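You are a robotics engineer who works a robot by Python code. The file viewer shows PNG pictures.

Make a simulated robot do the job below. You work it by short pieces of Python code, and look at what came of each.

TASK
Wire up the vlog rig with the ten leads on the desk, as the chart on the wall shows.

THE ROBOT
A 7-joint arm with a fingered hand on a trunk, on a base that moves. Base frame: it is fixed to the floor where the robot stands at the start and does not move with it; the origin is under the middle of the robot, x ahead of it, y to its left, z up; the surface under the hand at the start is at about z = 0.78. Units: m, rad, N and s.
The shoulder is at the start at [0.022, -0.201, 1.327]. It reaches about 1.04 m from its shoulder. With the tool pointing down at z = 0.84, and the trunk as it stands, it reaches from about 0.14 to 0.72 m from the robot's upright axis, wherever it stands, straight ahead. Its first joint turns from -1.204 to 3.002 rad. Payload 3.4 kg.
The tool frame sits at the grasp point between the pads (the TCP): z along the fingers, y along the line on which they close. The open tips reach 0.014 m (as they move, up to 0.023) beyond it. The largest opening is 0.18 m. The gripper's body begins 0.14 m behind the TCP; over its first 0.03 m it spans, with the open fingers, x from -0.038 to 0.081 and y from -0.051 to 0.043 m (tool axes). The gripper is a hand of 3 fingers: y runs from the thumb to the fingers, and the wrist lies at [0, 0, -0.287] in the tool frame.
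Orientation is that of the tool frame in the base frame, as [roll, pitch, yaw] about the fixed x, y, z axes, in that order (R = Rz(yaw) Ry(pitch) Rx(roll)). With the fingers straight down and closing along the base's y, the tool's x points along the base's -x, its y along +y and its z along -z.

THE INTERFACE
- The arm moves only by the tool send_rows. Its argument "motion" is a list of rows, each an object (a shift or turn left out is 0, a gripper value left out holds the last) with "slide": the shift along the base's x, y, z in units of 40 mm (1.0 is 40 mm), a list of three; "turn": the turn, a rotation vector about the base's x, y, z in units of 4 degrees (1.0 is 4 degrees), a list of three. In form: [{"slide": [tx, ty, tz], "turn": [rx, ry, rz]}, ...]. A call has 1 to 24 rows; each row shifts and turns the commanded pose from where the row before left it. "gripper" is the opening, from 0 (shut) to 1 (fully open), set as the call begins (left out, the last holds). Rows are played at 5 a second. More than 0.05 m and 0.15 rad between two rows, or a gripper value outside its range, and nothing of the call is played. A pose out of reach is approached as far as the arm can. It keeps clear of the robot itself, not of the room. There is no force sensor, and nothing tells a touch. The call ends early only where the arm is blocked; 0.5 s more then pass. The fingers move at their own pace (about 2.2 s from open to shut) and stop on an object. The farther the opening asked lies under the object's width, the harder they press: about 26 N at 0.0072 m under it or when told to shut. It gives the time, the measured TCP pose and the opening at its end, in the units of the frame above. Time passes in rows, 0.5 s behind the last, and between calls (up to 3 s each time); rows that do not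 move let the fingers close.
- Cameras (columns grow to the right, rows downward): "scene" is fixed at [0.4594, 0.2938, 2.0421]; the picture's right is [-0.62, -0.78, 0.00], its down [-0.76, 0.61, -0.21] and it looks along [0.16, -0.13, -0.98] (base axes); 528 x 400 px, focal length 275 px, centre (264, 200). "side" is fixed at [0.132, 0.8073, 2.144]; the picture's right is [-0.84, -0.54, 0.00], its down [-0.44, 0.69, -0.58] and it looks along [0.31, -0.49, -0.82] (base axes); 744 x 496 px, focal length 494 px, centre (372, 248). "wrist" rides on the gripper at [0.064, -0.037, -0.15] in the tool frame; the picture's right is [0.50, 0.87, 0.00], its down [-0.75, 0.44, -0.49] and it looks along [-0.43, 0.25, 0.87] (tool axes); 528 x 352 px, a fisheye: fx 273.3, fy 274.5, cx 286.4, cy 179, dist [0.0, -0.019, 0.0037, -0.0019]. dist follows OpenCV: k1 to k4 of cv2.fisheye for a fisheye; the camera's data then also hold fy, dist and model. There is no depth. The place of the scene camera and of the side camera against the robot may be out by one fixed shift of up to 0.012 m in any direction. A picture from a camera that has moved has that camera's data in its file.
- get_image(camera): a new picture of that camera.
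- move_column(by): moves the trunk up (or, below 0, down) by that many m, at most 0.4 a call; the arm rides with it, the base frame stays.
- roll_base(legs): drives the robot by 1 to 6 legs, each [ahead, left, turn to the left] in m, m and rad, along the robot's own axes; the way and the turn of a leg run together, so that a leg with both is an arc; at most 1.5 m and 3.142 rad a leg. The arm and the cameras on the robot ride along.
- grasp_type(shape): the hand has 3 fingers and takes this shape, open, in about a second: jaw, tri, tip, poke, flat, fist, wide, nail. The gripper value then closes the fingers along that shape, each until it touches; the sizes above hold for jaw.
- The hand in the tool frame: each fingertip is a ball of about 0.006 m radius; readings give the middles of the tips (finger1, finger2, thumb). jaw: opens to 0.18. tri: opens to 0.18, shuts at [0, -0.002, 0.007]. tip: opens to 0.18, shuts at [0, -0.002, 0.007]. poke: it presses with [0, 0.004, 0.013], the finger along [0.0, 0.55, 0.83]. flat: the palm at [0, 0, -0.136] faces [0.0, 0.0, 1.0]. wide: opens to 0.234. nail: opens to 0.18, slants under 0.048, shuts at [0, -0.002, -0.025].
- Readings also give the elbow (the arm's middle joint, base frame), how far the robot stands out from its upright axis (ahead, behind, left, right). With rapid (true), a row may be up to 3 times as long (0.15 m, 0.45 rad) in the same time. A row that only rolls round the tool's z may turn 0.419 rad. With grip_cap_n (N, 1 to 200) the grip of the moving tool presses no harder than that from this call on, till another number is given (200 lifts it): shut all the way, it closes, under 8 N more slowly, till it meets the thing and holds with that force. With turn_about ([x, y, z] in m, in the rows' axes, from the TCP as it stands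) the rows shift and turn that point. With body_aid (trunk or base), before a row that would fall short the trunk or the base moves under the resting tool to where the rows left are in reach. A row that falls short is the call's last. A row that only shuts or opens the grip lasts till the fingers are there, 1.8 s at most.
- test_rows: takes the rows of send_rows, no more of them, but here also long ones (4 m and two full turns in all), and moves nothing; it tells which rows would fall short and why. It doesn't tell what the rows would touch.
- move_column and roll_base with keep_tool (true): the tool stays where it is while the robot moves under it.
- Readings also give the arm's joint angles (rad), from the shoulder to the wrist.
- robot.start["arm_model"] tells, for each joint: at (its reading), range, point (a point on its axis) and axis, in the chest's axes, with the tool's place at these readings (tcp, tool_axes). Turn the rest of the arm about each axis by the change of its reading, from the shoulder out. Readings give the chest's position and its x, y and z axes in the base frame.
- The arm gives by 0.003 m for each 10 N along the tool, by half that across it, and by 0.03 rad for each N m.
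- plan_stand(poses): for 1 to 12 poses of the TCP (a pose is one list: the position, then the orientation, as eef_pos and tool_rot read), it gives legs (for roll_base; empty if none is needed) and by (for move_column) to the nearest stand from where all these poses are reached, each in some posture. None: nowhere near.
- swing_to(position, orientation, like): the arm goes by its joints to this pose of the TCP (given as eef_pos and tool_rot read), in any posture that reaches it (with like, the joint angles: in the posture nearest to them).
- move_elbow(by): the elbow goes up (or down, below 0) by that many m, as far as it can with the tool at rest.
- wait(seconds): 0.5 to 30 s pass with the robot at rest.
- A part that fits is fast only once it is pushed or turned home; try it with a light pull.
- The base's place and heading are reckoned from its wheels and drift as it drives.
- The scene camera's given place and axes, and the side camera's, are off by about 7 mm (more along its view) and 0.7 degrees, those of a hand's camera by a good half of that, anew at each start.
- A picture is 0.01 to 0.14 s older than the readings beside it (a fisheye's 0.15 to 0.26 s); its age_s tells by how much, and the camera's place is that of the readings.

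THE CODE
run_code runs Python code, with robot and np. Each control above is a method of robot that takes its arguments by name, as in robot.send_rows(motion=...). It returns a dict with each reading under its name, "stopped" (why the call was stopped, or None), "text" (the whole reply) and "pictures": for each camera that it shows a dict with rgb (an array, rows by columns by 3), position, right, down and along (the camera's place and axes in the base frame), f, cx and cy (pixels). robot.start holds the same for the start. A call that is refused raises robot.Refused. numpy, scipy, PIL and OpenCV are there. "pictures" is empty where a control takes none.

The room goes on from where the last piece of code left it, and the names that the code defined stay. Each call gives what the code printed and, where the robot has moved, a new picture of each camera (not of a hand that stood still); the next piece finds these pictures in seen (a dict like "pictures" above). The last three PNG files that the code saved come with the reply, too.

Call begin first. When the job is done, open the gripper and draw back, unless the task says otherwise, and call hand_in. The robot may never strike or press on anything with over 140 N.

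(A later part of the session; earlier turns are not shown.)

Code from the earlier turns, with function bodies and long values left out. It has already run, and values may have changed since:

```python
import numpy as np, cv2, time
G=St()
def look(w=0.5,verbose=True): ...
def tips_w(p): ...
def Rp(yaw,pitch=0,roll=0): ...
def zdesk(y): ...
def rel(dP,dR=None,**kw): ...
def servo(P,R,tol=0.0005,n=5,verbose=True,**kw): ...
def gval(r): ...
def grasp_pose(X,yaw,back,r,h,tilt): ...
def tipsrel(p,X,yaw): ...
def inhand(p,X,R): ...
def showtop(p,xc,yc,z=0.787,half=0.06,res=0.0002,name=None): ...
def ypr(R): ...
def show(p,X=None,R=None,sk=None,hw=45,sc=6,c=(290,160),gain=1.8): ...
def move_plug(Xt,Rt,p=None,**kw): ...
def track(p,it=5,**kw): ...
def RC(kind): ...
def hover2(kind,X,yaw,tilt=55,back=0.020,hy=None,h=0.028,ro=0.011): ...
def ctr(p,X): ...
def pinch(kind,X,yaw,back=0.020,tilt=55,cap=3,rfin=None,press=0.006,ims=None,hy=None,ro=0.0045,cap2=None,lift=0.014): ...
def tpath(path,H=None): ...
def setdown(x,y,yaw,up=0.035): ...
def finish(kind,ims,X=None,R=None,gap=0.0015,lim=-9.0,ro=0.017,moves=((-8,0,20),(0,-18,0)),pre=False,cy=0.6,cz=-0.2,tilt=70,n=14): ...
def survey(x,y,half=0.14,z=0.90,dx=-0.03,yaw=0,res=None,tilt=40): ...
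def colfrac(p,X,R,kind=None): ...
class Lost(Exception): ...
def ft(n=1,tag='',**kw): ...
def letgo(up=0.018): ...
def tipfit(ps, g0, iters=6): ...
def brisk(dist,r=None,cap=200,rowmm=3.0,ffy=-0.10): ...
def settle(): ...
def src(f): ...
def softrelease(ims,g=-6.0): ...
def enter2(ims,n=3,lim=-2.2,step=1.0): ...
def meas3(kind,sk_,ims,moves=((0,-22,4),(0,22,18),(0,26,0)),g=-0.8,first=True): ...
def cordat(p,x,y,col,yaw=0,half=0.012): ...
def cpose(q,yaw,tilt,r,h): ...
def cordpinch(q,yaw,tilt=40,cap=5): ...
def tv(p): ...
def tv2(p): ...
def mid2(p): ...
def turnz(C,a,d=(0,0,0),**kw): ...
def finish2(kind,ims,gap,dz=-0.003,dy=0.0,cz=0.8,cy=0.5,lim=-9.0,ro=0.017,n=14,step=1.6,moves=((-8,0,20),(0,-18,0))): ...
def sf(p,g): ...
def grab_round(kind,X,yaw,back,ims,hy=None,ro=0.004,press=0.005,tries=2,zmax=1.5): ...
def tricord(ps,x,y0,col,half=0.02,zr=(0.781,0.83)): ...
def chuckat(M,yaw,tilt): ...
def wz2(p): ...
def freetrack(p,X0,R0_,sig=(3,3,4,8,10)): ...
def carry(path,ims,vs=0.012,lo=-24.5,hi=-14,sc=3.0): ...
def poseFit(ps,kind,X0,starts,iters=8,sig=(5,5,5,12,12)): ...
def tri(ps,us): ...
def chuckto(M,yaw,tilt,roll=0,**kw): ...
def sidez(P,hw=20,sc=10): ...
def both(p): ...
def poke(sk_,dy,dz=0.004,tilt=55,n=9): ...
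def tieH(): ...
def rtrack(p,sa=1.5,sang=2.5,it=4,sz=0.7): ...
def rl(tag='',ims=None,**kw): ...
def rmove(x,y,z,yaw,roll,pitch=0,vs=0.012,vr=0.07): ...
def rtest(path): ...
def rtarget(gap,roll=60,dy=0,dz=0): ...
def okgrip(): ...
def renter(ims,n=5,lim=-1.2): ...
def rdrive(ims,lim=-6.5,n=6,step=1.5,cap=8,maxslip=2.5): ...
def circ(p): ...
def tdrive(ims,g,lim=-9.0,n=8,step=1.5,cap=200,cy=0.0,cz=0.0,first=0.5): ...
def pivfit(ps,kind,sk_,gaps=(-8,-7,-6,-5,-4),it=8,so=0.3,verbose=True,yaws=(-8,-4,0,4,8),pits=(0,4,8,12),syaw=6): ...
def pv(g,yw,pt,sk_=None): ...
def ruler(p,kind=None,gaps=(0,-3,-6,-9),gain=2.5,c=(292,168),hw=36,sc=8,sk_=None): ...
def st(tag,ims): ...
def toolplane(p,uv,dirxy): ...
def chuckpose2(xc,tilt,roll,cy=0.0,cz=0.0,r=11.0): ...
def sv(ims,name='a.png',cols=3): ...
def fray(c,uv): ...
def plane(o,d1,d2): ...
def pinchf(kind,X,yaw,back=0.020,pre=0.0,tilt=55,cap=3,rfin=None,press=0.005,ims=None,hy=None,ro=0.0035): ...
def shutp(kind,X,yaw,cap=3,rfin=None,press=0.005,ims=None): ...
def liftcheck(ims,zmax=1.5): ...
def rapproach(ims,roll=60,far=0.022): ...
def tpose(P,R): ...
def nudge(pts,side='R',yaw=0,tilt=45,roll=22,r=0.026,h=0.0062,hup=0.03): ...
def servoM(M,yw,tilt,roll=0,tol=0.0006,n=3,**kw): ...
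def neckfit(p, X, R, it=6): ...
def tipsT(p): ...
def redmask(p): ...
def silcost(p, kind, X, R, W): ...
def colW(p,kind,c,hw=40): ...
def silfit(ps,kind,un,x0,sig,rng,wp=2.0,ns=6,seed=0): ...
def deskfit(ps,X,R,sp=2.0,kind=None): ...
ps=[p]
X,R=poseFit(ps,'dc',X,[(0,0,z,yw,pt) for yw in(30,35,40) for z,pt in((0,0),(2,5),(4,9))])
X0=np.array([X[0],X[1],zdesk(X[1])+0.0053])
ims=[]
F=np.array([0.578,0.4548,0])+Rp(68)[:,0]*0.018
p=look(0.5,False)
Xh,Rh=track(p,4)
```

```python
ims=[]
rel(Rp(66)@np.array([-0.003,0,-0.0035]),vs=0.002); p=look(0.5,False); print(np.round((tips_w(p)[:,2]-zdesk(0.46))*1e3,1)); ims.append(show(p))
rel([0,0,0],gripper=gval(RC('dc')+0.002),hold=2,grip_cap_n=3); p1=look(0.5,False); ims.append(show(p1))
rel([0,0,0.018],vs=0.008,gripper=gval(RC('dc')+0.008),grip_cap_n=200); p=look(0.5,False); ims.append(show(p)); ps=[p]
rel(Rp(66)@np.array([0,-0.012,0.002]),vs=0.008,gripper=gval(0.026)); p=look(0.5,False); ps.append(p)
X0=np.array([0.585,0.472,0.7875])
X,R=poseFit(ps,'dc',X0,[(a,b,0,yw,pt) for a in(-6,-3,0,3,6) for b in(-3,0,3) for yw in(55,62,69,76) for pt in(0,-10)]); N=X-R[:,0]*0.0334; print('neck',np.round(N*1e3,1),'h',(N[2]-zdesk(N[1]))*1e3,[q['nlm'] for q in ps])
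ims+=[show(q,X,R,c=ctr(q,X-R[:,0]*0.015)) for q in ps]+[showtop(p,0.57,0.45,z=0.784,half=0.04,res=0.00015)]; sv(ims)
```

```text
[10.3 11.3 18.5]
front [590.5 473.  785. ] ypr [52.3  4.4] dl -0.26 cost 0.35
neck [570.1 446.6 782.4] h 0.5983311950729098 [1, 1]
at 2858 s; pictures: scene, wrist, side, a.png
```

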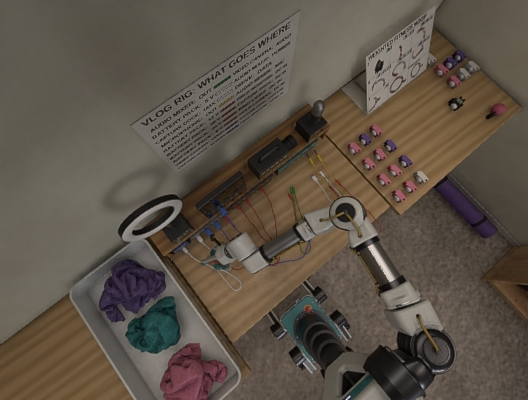

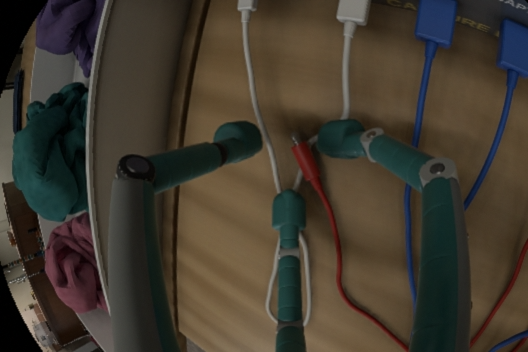

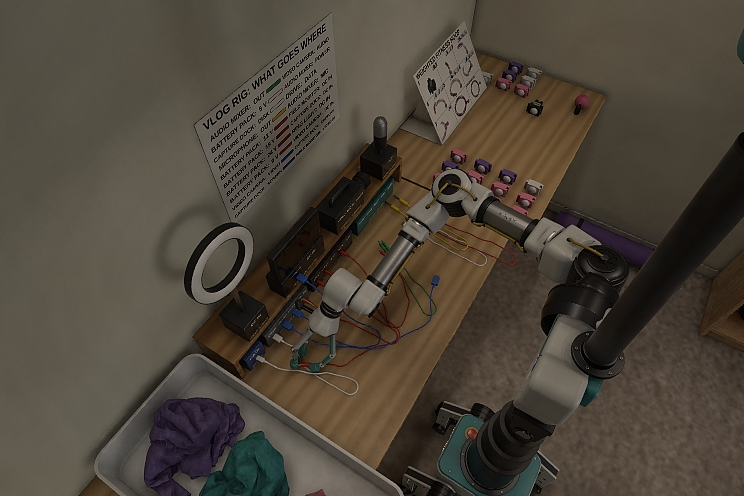

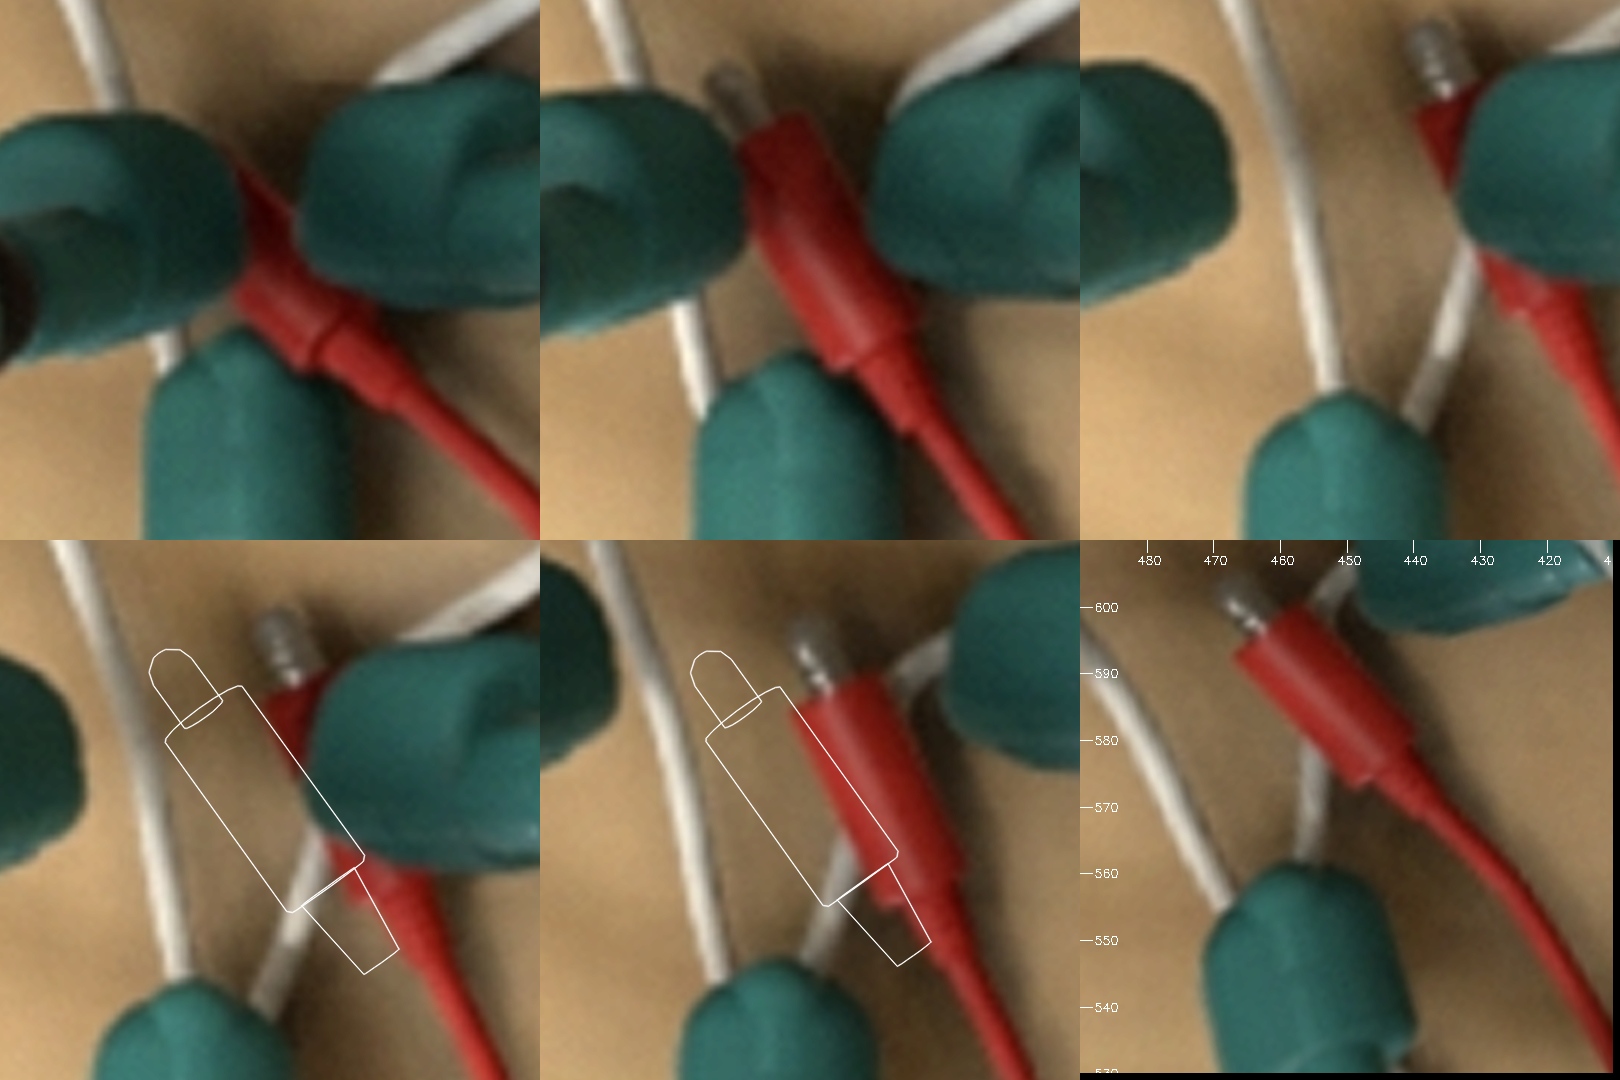

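```python
X,R=poseFit(ps,'dc',np.array([0.595,0.459,0.792]),[(a,b,0,yw,pt) for a in(-3,0,3) for b in(-3,0,3) for yw in(38,43,48) for pt in(5,12)])
ims=[show(p,X,R,c=ctr(p,X-R[:,0]*0.015))]; yaw=ypr(R)[0]
Mg=X-R[:,0]*0.0135
P,Rt=grasp_pose(Mg+Rp(yaw)[:,1]*0.0005,yaw,0,RC('dc'),0.020,42); rel(P-p['Pt'],Rt@p['Rt'].T,vs=0.008,vr=0.05,gripper=gval(RC('dc')+0.003)); p=servo(P,Rt,0.001,2,False)
X,R=freetrack(p,X,R,sig=(3,3,0.7,5,2)); ims.append(show(p,X,R)); print(np.round(X*1e3,1),np.round(ypr(R),1)); Mg=X-R[:,0]*0.0135
P,Rt=grasp_pose(Mg+Rp(yaw)[:,1]*0.0005,yaw,0,RC('dc'),0.0095,42); rel(P-p['Pt'],Rt@p['Rt'].T,vs=0.005); p=servo(P,Rt,0.0008,2,False); ims.append(show(p,X,R)); print(np.round((tips_w(p)-X)@R*1e3,1).tolist()); sv(ims)
```

```text
front [598.7 458.2 792.9] ypr [42.2  2.9] dl 0.03 cost 0.22
    [-0.8  0.3 -0.3 -0.3  0.4 -0. ] 0.156
    [-1.8 -0.7  2.5  0.3 -0.9 -0.2] 0.157
    [-1.2 -0.6  2.4  2.2 -6.9 -0.1] 0.19
[598.  457.8 792.7] [41.8  3.3  0. ]
[[-13.3, -13.2, -1.1], [-14.3, 13.1, -1.3], [3.2, 0.2, 13.0]]
at 2864 s; pictures: scene, wrist, side, a.png
```

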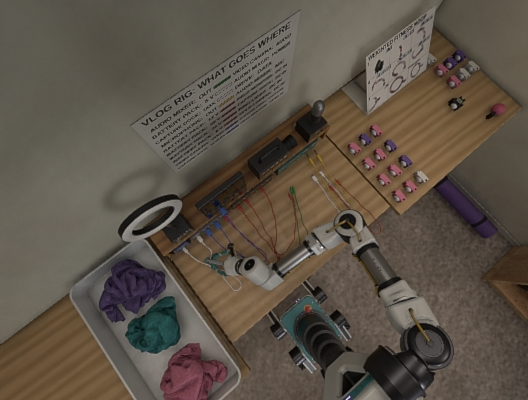

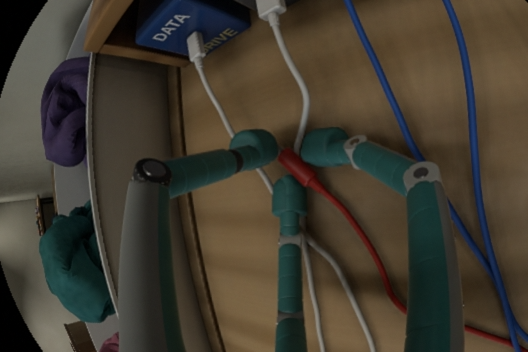

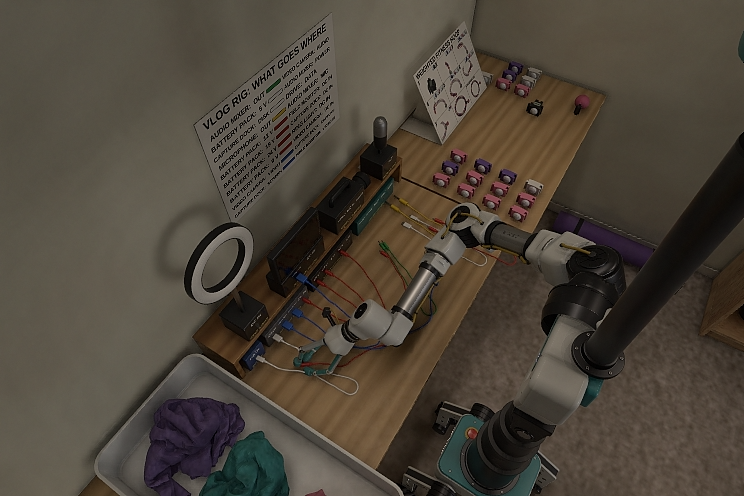

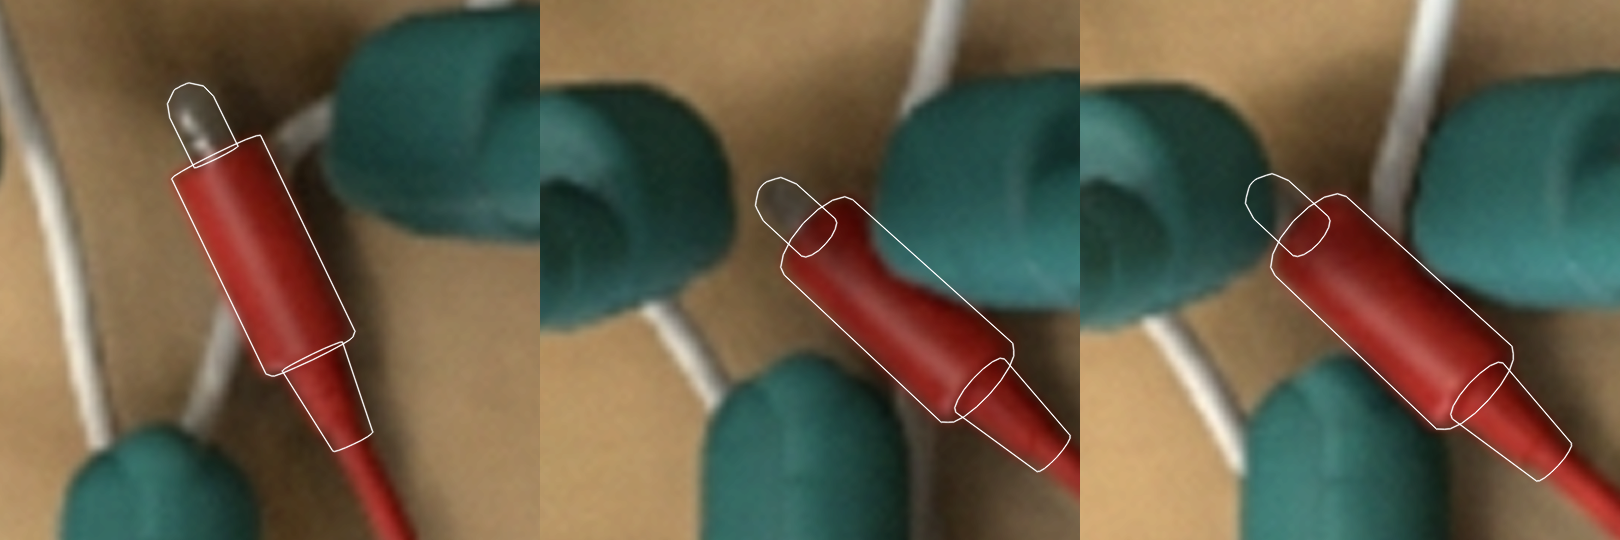

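```python
ims=[]
rel(Rp(42)@np.array([-0.001,0.0004,-0.001]),gripper=gval(0.0112),grip_cap_n=3,hold=5); p=look(0.5,False); X,R=freetrack(p,X,R,sig=(3,3,1,5,4)); G.H=inhand(p,X,R); G.ft=[[],[],[]]; G.tz=-1.0; G.ty=0.7; ims.append(show(p,X,R)); print(np.round((tips_w(p)-X)@R*1e3,1).tolist())
rel([0,0,0.008],vs=0.004); rel(Rp(42)@np.array([-0.012,0.006,0.004]),vs=0.004); p=look(0.5,False); Xh,Rh=track(p,5); print(np.round(Xh*1e3,1),np.round(ypr(Rh),1),p['nlm']); ims.append(show(p,Xh,Rh)); ims.append(showtop(p,0.60,0.445,z=0.786,half=0.04,res=0.00015)); sv(ims)
for x in(0.60,0.61,0.62,0.63): print(tricord([ps[0],ps[1],p],x,0.44,'white',half=0.02,zr=(0.781,0.805)))
```

```text
[-0.6  0.4  0.   2.7 -4.5 -0. ] 0.196
    [-1.  -0.6  2.8  1.4 -2.  -0.1] 0.216
    [ -1.1  -0.7   3.3   4.4 -10.9  -0.1] 0.251
[[-13.9, -10.0, 0.5], [-13.6, 9.6, -0.5], [-4.0, 0.6, 11.1]]
[584.9 453.7 804.9] [43.6 -1.6  0. ] 3
(array([0.6  , 0.454, 0.782]), np.float32(-0.030507624))
(array([0.61  , 0.444 , 0.7895]), np.float32(1.7512617))
(array([0.62 , 0.432, 0.8  ]), np.float32(1.8609883))
(array([0.63  , 0.4275, 0.805 ]), np.float32(2.7917953))
at 2869 s; pictures: scene, wrist, side, a.png
```

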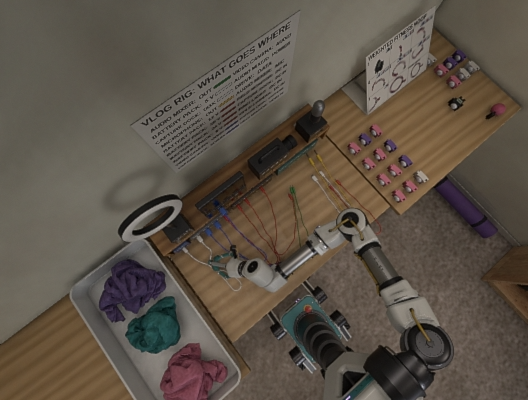

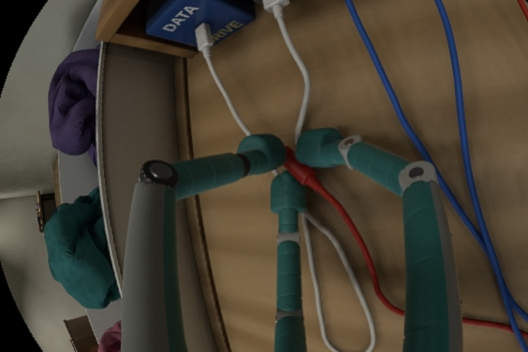

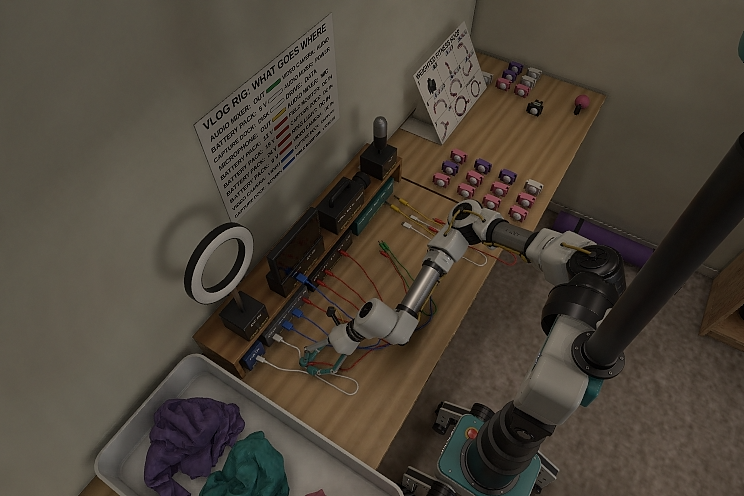

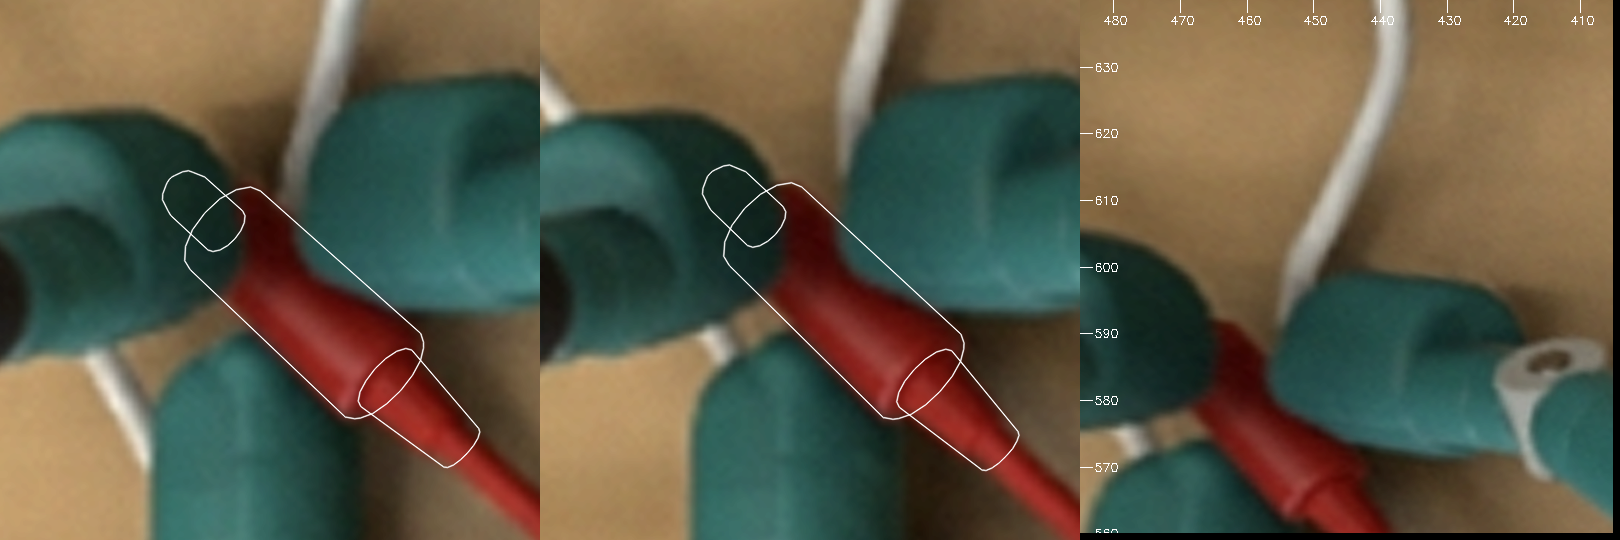

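```python
ims=[]; Cx=np.array([0.596,0.4532,zdesk(0.45)])
def over(yw,h,pt,cr=0.019,vs=0.005):
    F=Cx+[0,0,h]+Rp(yw,pt)[:,0]*cr; move_plug(F,Rp(yw,pt),vs=vs,vr=0.05); p=look(0.5,False); Xh,Rh=track(p,4); print(np.round((Xh-F)*1e3,1),np.round(ypr(Rh),1),np.round((tips_w(p)[:,2]-zdesk(0.46))*1e3,1),p['nlm']); return p,Xh,Rh
over(68,0.018,-3); over(50,0.016,-6); p,Xh,Rh=over(50,0.0112,-8,vs=0.002); ims.append(show(p,Xh,Rh))
rel([0,0,0],gripper=gval(RC('dc')+0.002),hold=2,grip_cap_n=3); p1=look(0.5,False); ims.append(show(p1))
rel([0,0,0.018],vs=0.008,gripper=gval(RC('dc')+0.008),grip_cap_n=200); p=look(0.5,False); ims.append(show(p)); ps=[p]
rel(Rp(50)@np.array([0,-0.012,0.002]),vs=0.008,gripper=gval(0.026)); p=look(0.5,False); ps.append(p); ims.append(show(p)); ims.append(showtop(p,0.595,0.45,z=0.786,half=0.04,res=0.00015)); sv(ims)
```

```text
[-1.2  0.8 -1.3] [67.9 -3.  -0. ] [15.5 14.  25.9] 1
[ 0.6 -1.1  2.4] [48.6 -5.   0. ] [16.3 16.  24.6] 3
[-0.5  0.6  1. ] [49.8 -9.4  0. ] [ 9.3 10.3 17.6] 2
at 2881 s; pictures: scene, wrist, side, a.png
```

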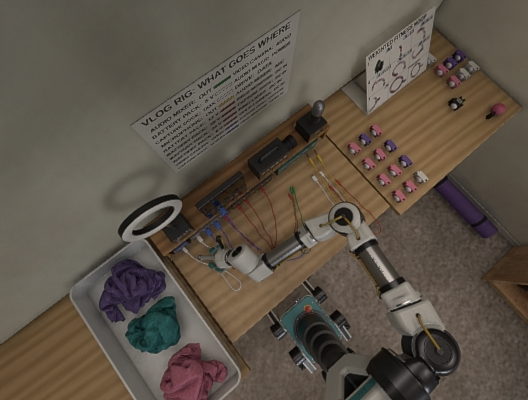

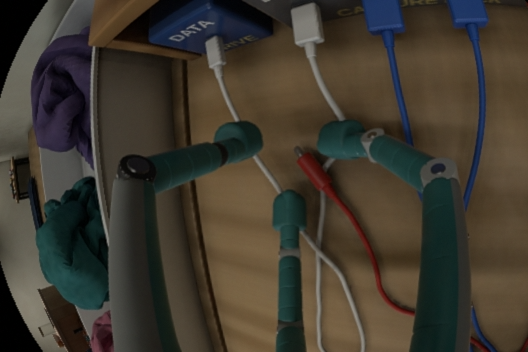

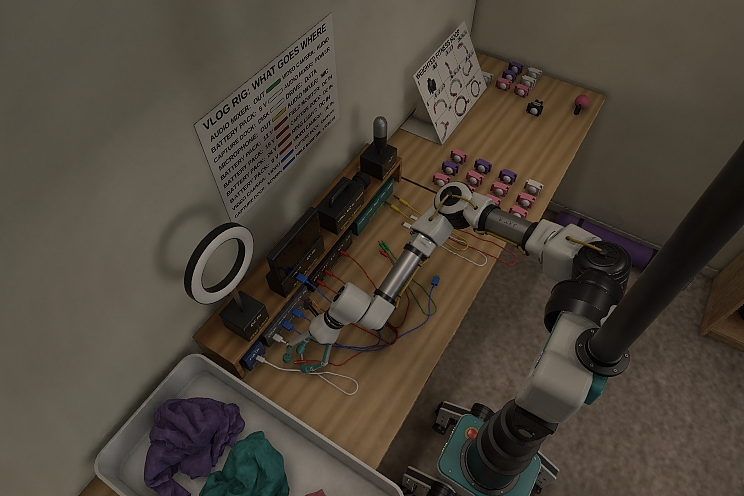

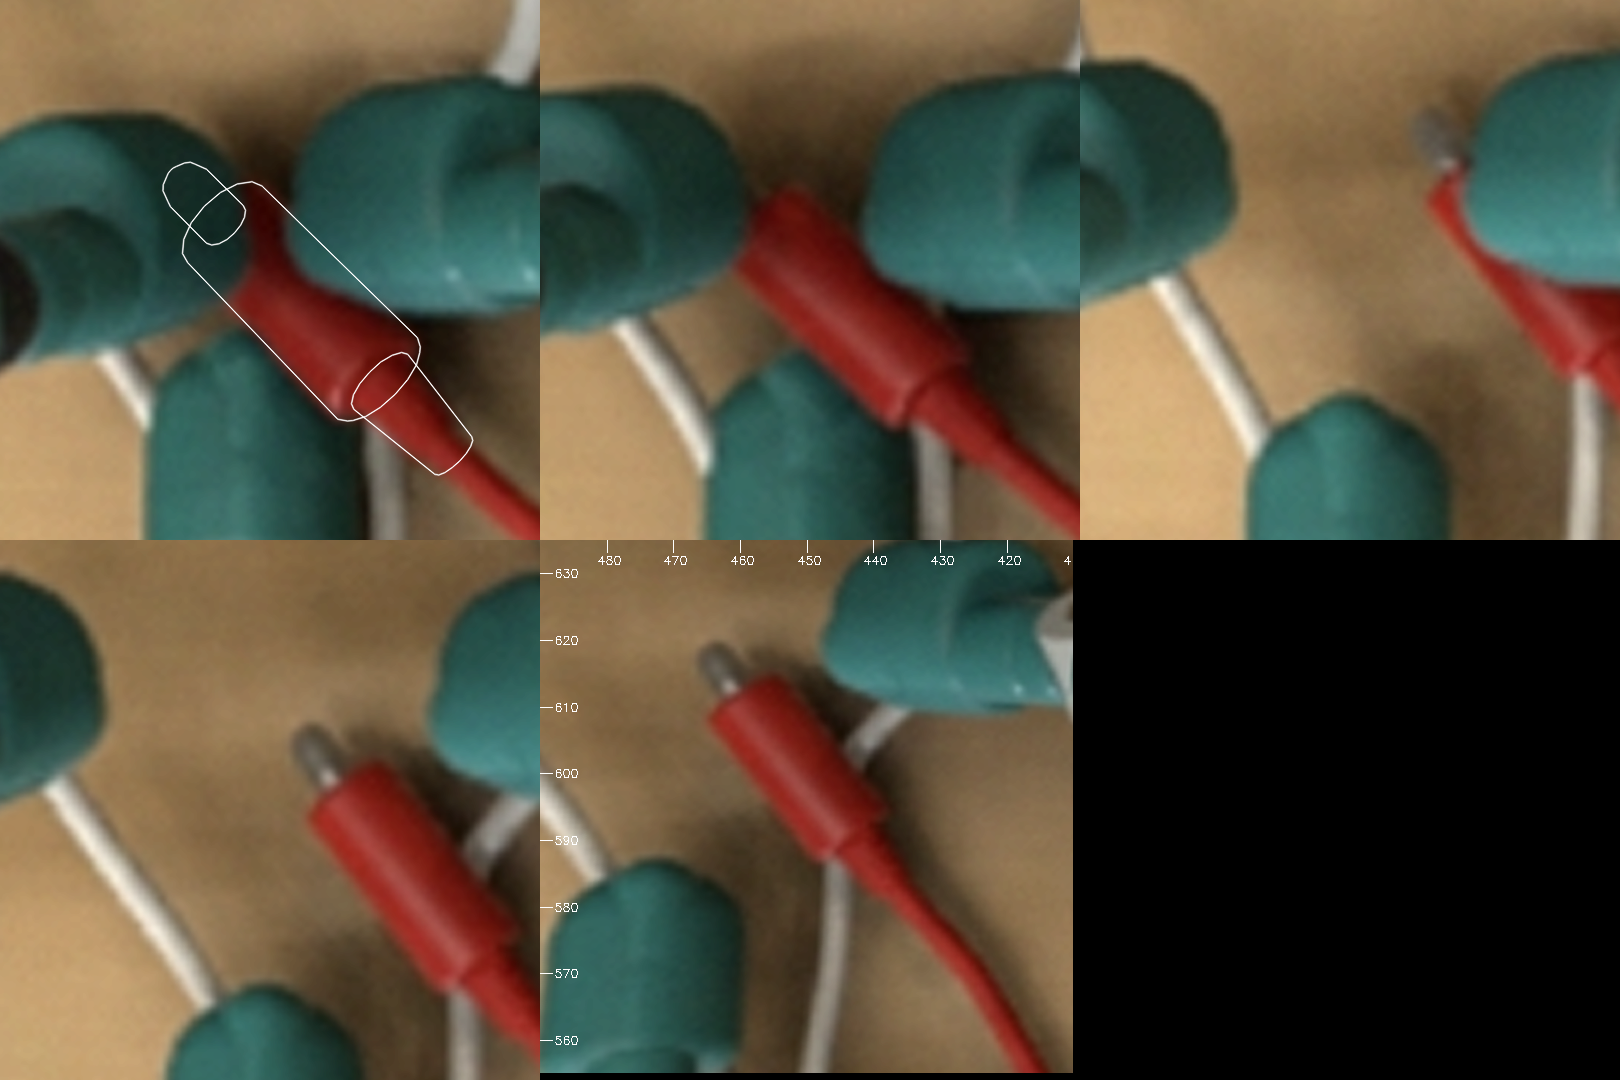

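```python
N=np.array([0.583,0.437,0.793])
p=chuckto(N+[-0.002,0.004,0.03],42,58,vs=0.01,vr=0.05,gripper=gval(0.024)); ps.append(p)
p=chuckto(N+[0.004,-0.002,0.018],42,58,vs=0.01,vr=0.05); ps.append(p)
X0=np.array([0.610,0.458,0.7875])
X,R=poseFit(ps[1:],'dc',X0,[(a,b,0,yw,pt) for a in(-2,0,2) for b in(-2,0,2) for yw in(34,38,42) for pt in(-3,-9)]); N=X-R[:,0]*0.0334; print('neck',np.round(N*1e3,1),'h',(N[2]-zdesk(N[1]))*1e3,'front h',(X[2]-zdesk(X[1]))*1e3,[q['nlm'] for q in ps])
sv([show(q,X,R,c=ctr(q,X-R[:,0]*0.015)) for q in ps[1:]])
```

```text
front [611.8 457.5 789.9] ypr [38.2  1.2] dl 0.06 cost 0.17
neck [585.6 436.9 789.2] h 7.409431813216738 front h 8.080218511493985 [3, 4, 3, 3]
at 2885 s; pictures: scene, wrist, side, a.png
```

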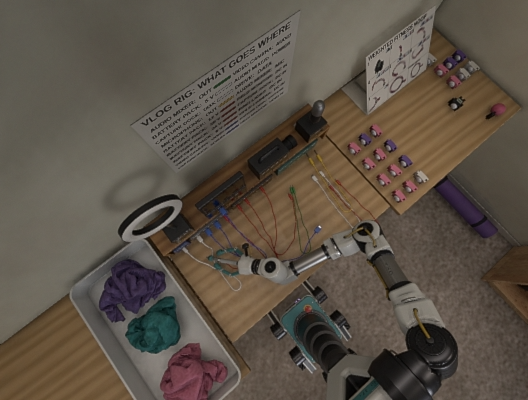

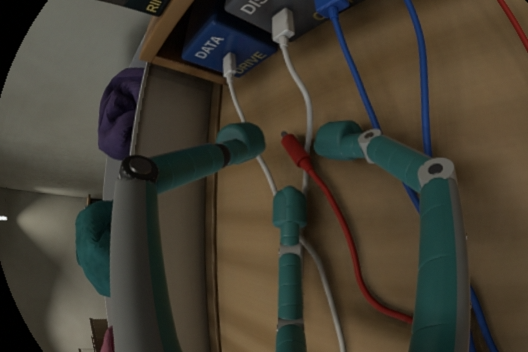

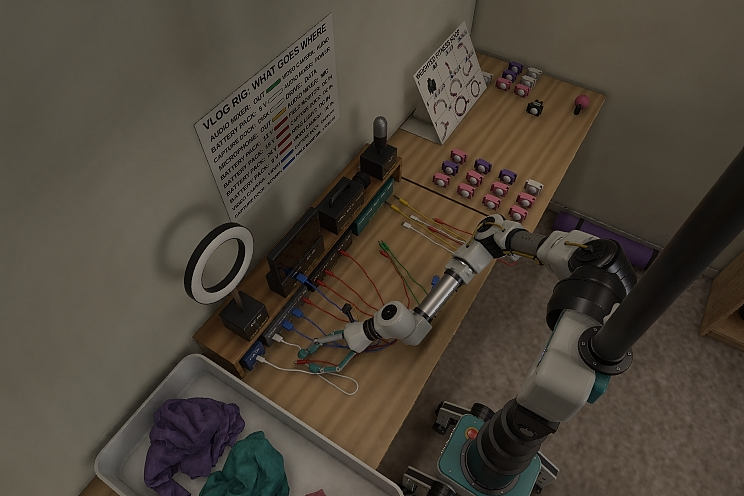

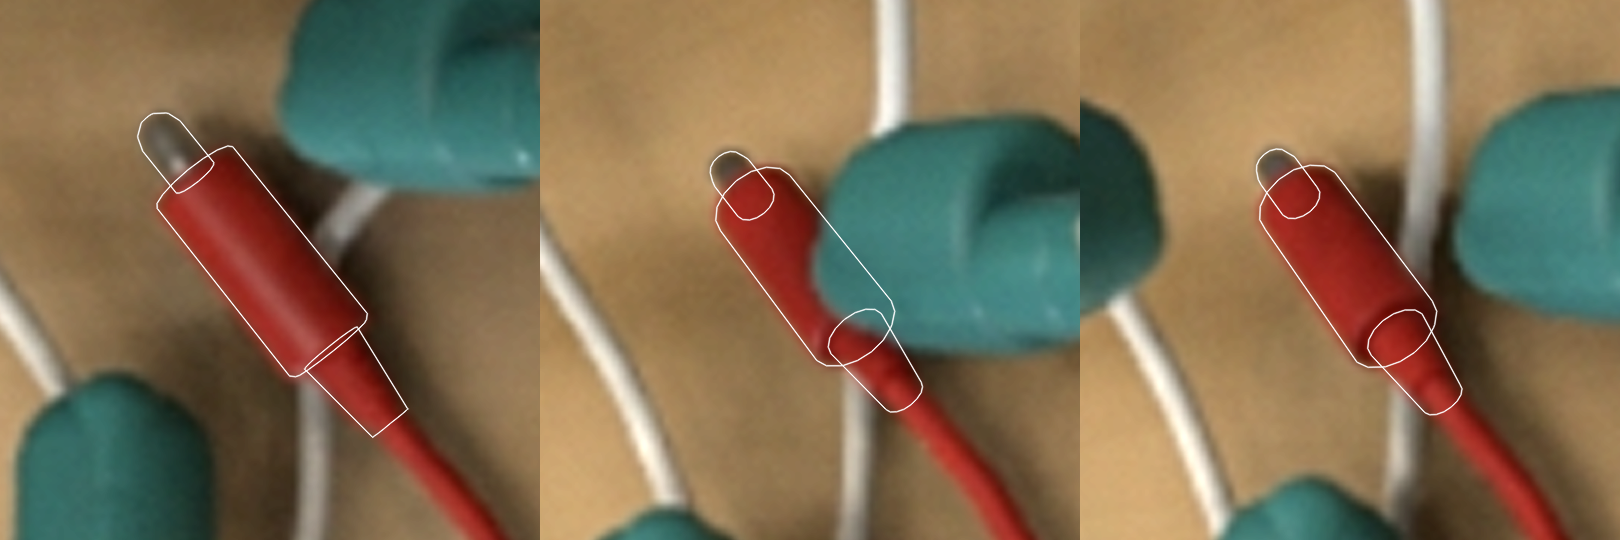

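```python
def midpinch(X,R,back,tilt,ims,h=None):
    yaw=ypr(R)[0]; kind=G.kind
    def tg(X,R,hh): return grasp_pose(X-R[:,0]*back+Rp(yaw)[:,1]*0.0006,yaw,0,RC(kind),hh,tilt)
    P,Rt=tg(X,R,0.020); p=G.p; rel(P-p['Pt'],Rt@p['Rt'].T,vs=0.008,vr=0.05,gripper=gval(RC(kind)+0.003),grip_cap_n=200); p=servo(P,Rt,0.001,2,False)
    X,R=neckfit(p,X,R); P,Rt=tg(X,R,h or 0.0085); rel(P-p['Pt'],Rt@p['Rt'].T,vs=0.005); p=servo(P,Rt,0.0008,2,False); X,R=neckfit(p,X,R); ims.append(show(p,X,R)); t=(tips_w(p)-X)@R*1e3; print(np.round(t,1).tolist())
    rel(Rp(yaw)@np.array([0,np.clip(0.6-t[:2,1].mean(),-1.5,1.5)*1e-3,-0.002]),gripper=gval(RC(kind)-0.001),grip_cap_n=3,hold=5); p=look(0.5,False); X,R=neckfit(p,X,R); G.H=inhand(p,X,R); G.ft=[[],[],[]]; t=(tips_w(p)-X)@R*1e3; G.tz=float(np.clip(t[:2,2].mean(),-2,0.5)); G.ty=0.7; ims.append(show(p,X,R)); print(np.round(t,1).tolist(),G.r['width']); return p,X,R
ims=[]; p,X,R=midpinch(X,R,0.0135,48,ims)
rel([0,0,0.012],vs=0.004); p=look(0.5,False); Xh,Rh=track(p,5); print(np.round(Xh*1e3,1),np.round(ypr(Rh),1),p['nlm'],colfrac(p,Xh,Rh)); ims.append(show(p,Xh,Rh)); sv(ims)
```

```text
[[-13.9, -11.9, 1.4], [-14.8, 13.7, -0.1], [1.2, 0.6, 16.5]]
[[-13.4, -11.6, 0.5], [-14.2, 9.7, -0.7], [-4.4, 0.1, 10.8]] 0.0135
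[610.8 456.3 801.8] [39.6 -3.6 -0. ] 3 1.0
at 2895 s; pictures: scene, wrist, side, a.png
```

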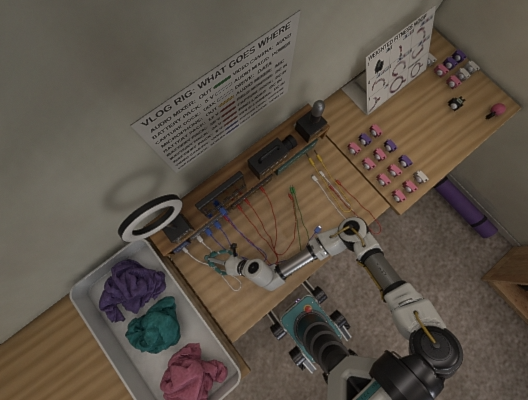

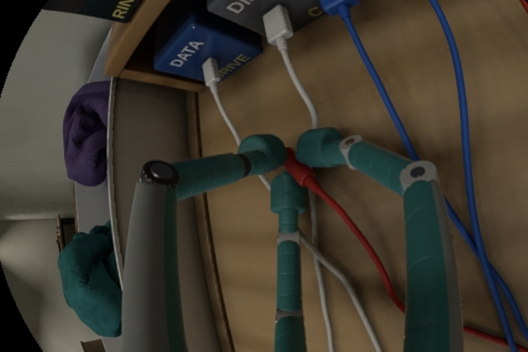

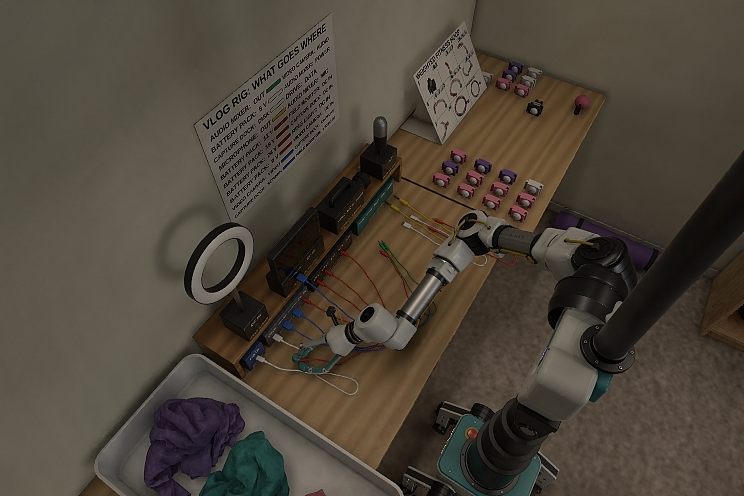

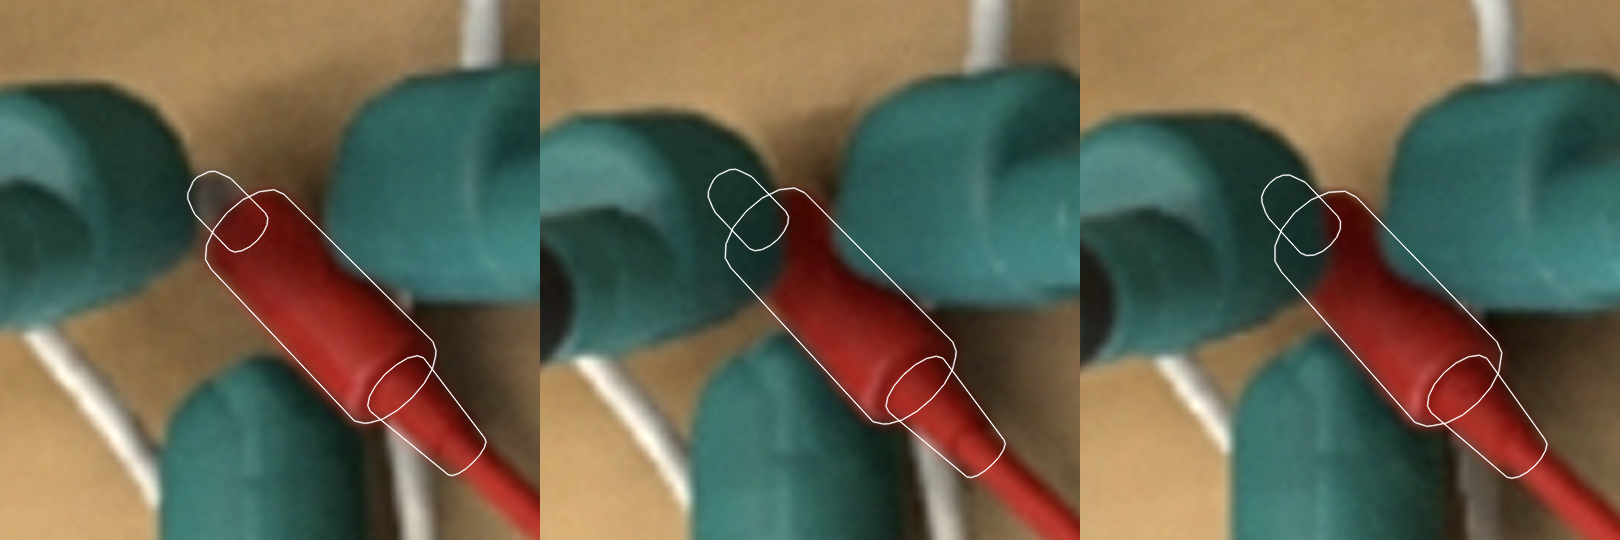

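```python
ims=[]
def athinge(H,yw,pt,vs=0.006):
    F=np.array(H)+Rp(yw,pt)[:,0]*0.0365; move_plug(F,Rp(yw,pt),vs=vs,vr=0.06); p=look(0.5,False); Xh,Rh=track(p,4); print(np.round((Xh-F)*1e3,1),np.round(ypr(Rh),1),np.round((tips_w(p)[:,2]-zdesk(0.46))*1e3,1),p['nlm'],'col %.1f'%colfrac(p,Xh,Rh)); ims.append(show(p,Xh,Rh)); return p,Xh,Rh
p,Xh,Rh=athinge([0.582,0.432,0.822],88,-18)
ims.append(showtop(p,0.585,0.45,z=0.784,half=0.04,res=0.00015))
p,Xh,Rh=athinge([0.576,0.432,0.806],68,-13)
ims.append(showtop(p,0.585,0.45,z=0.784,half=0.04,res=0.00015)); sv(ims,cols=2)
```

```text
[-0.8  3.   0.5] [ 86.2 -16.3   0. ] [31.8 30.8 39.2] 2 col 1.0
[ 2.  -2.2 -0.8] [ 67.4 -15.3   0. ] [15.6 16.6 25.3] 0 col 1.0
at 2902 s; pictures: scene, wrist, side, a.png
```

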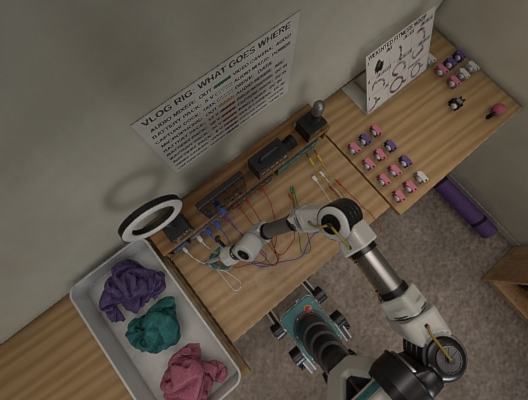

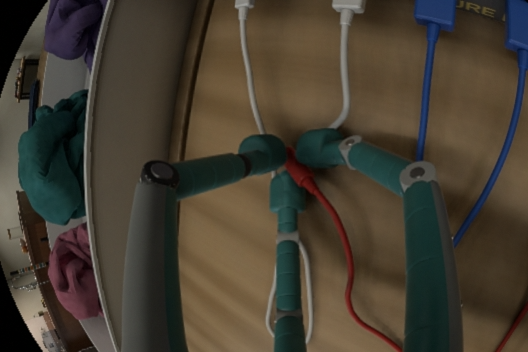

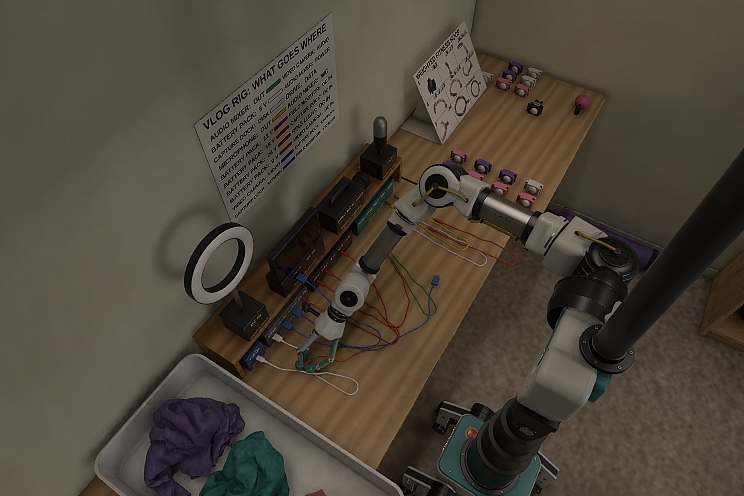

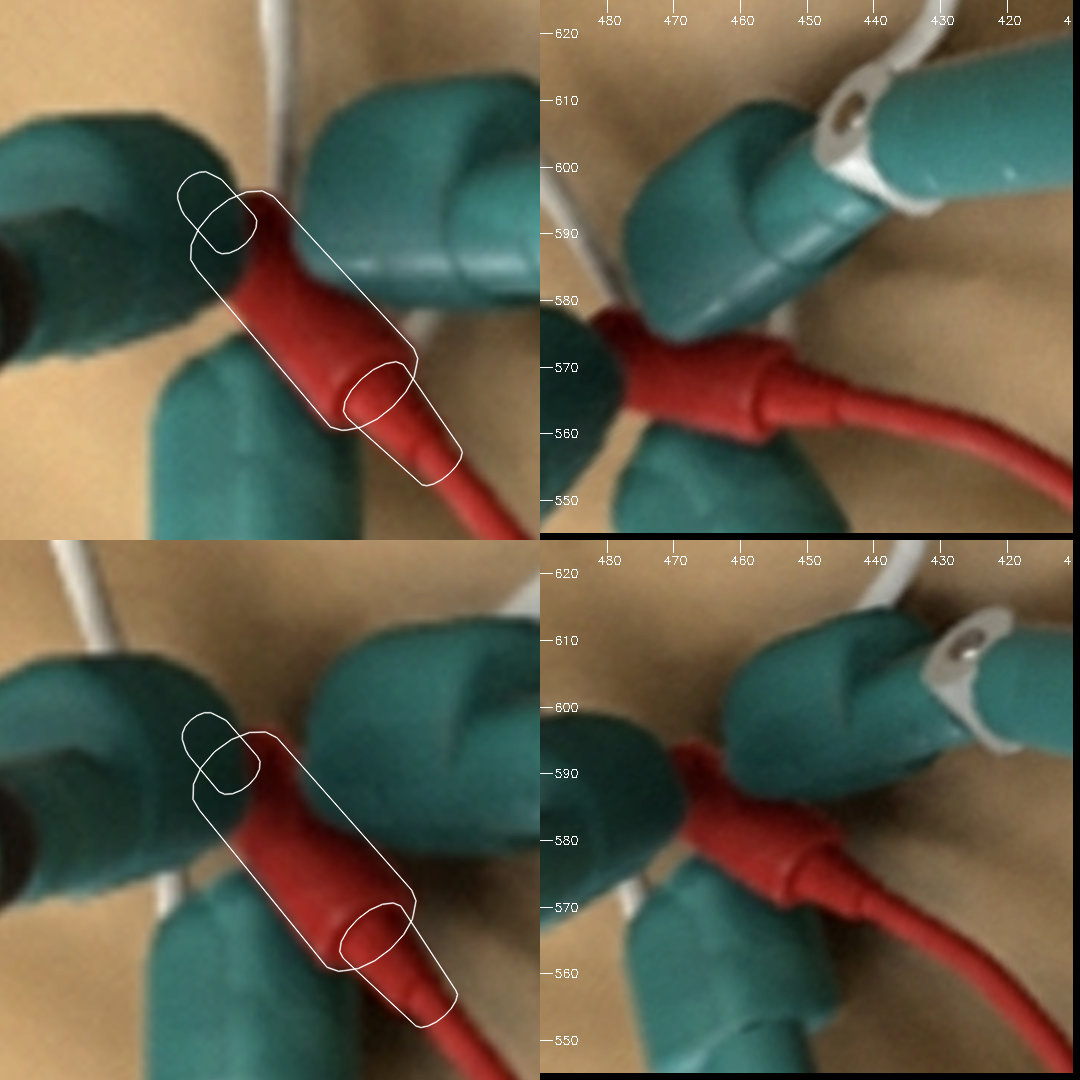

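```python
ims=[]; Cx=np.array([0.578,0.454,zdesk(0.45)])
over(64,0.016,-14,cr=0.0175); p,Xh,Rh=over(62,0.0108,-14,cr=0.0175,vs=0.002); ims.append(show(p,Xh,Rh))
rel([0,0,0],gripper=gval(RC('dc')+0.002),hold=2,grip_cap_n=3); p1=look(0.5,False); ims.append(show(p1))
rel([0,0,0.018],vs=0.008,gripper=gval(RC('dc')+0.008),grip_cap_n=200); p=look(0.5,False); ims.append(show(p)); ps=[p]
rel(Rp(60)@np.array([0,-0.012,0.002]),vs=0.008,gripper=gval(0.026)); p=look(0.5,False); ps.append(p); ims.append(show(p)); ims.append(showtop(p,0.58,0.45,z=0.786,half=0.04,res=0.00015)); sv(ims)
```

```text
[-0.3  0.8 -1.2] [ 64.5 -14.3   0. ] [10.9 11.9 20.8] 0
[ 0.5 -0.1  2.2] [ 61.2 -12.5   0. ] [ 9.1 10.1 19.6] 0
at 2910 s; pictures: scene, wrist, side, a.png
```

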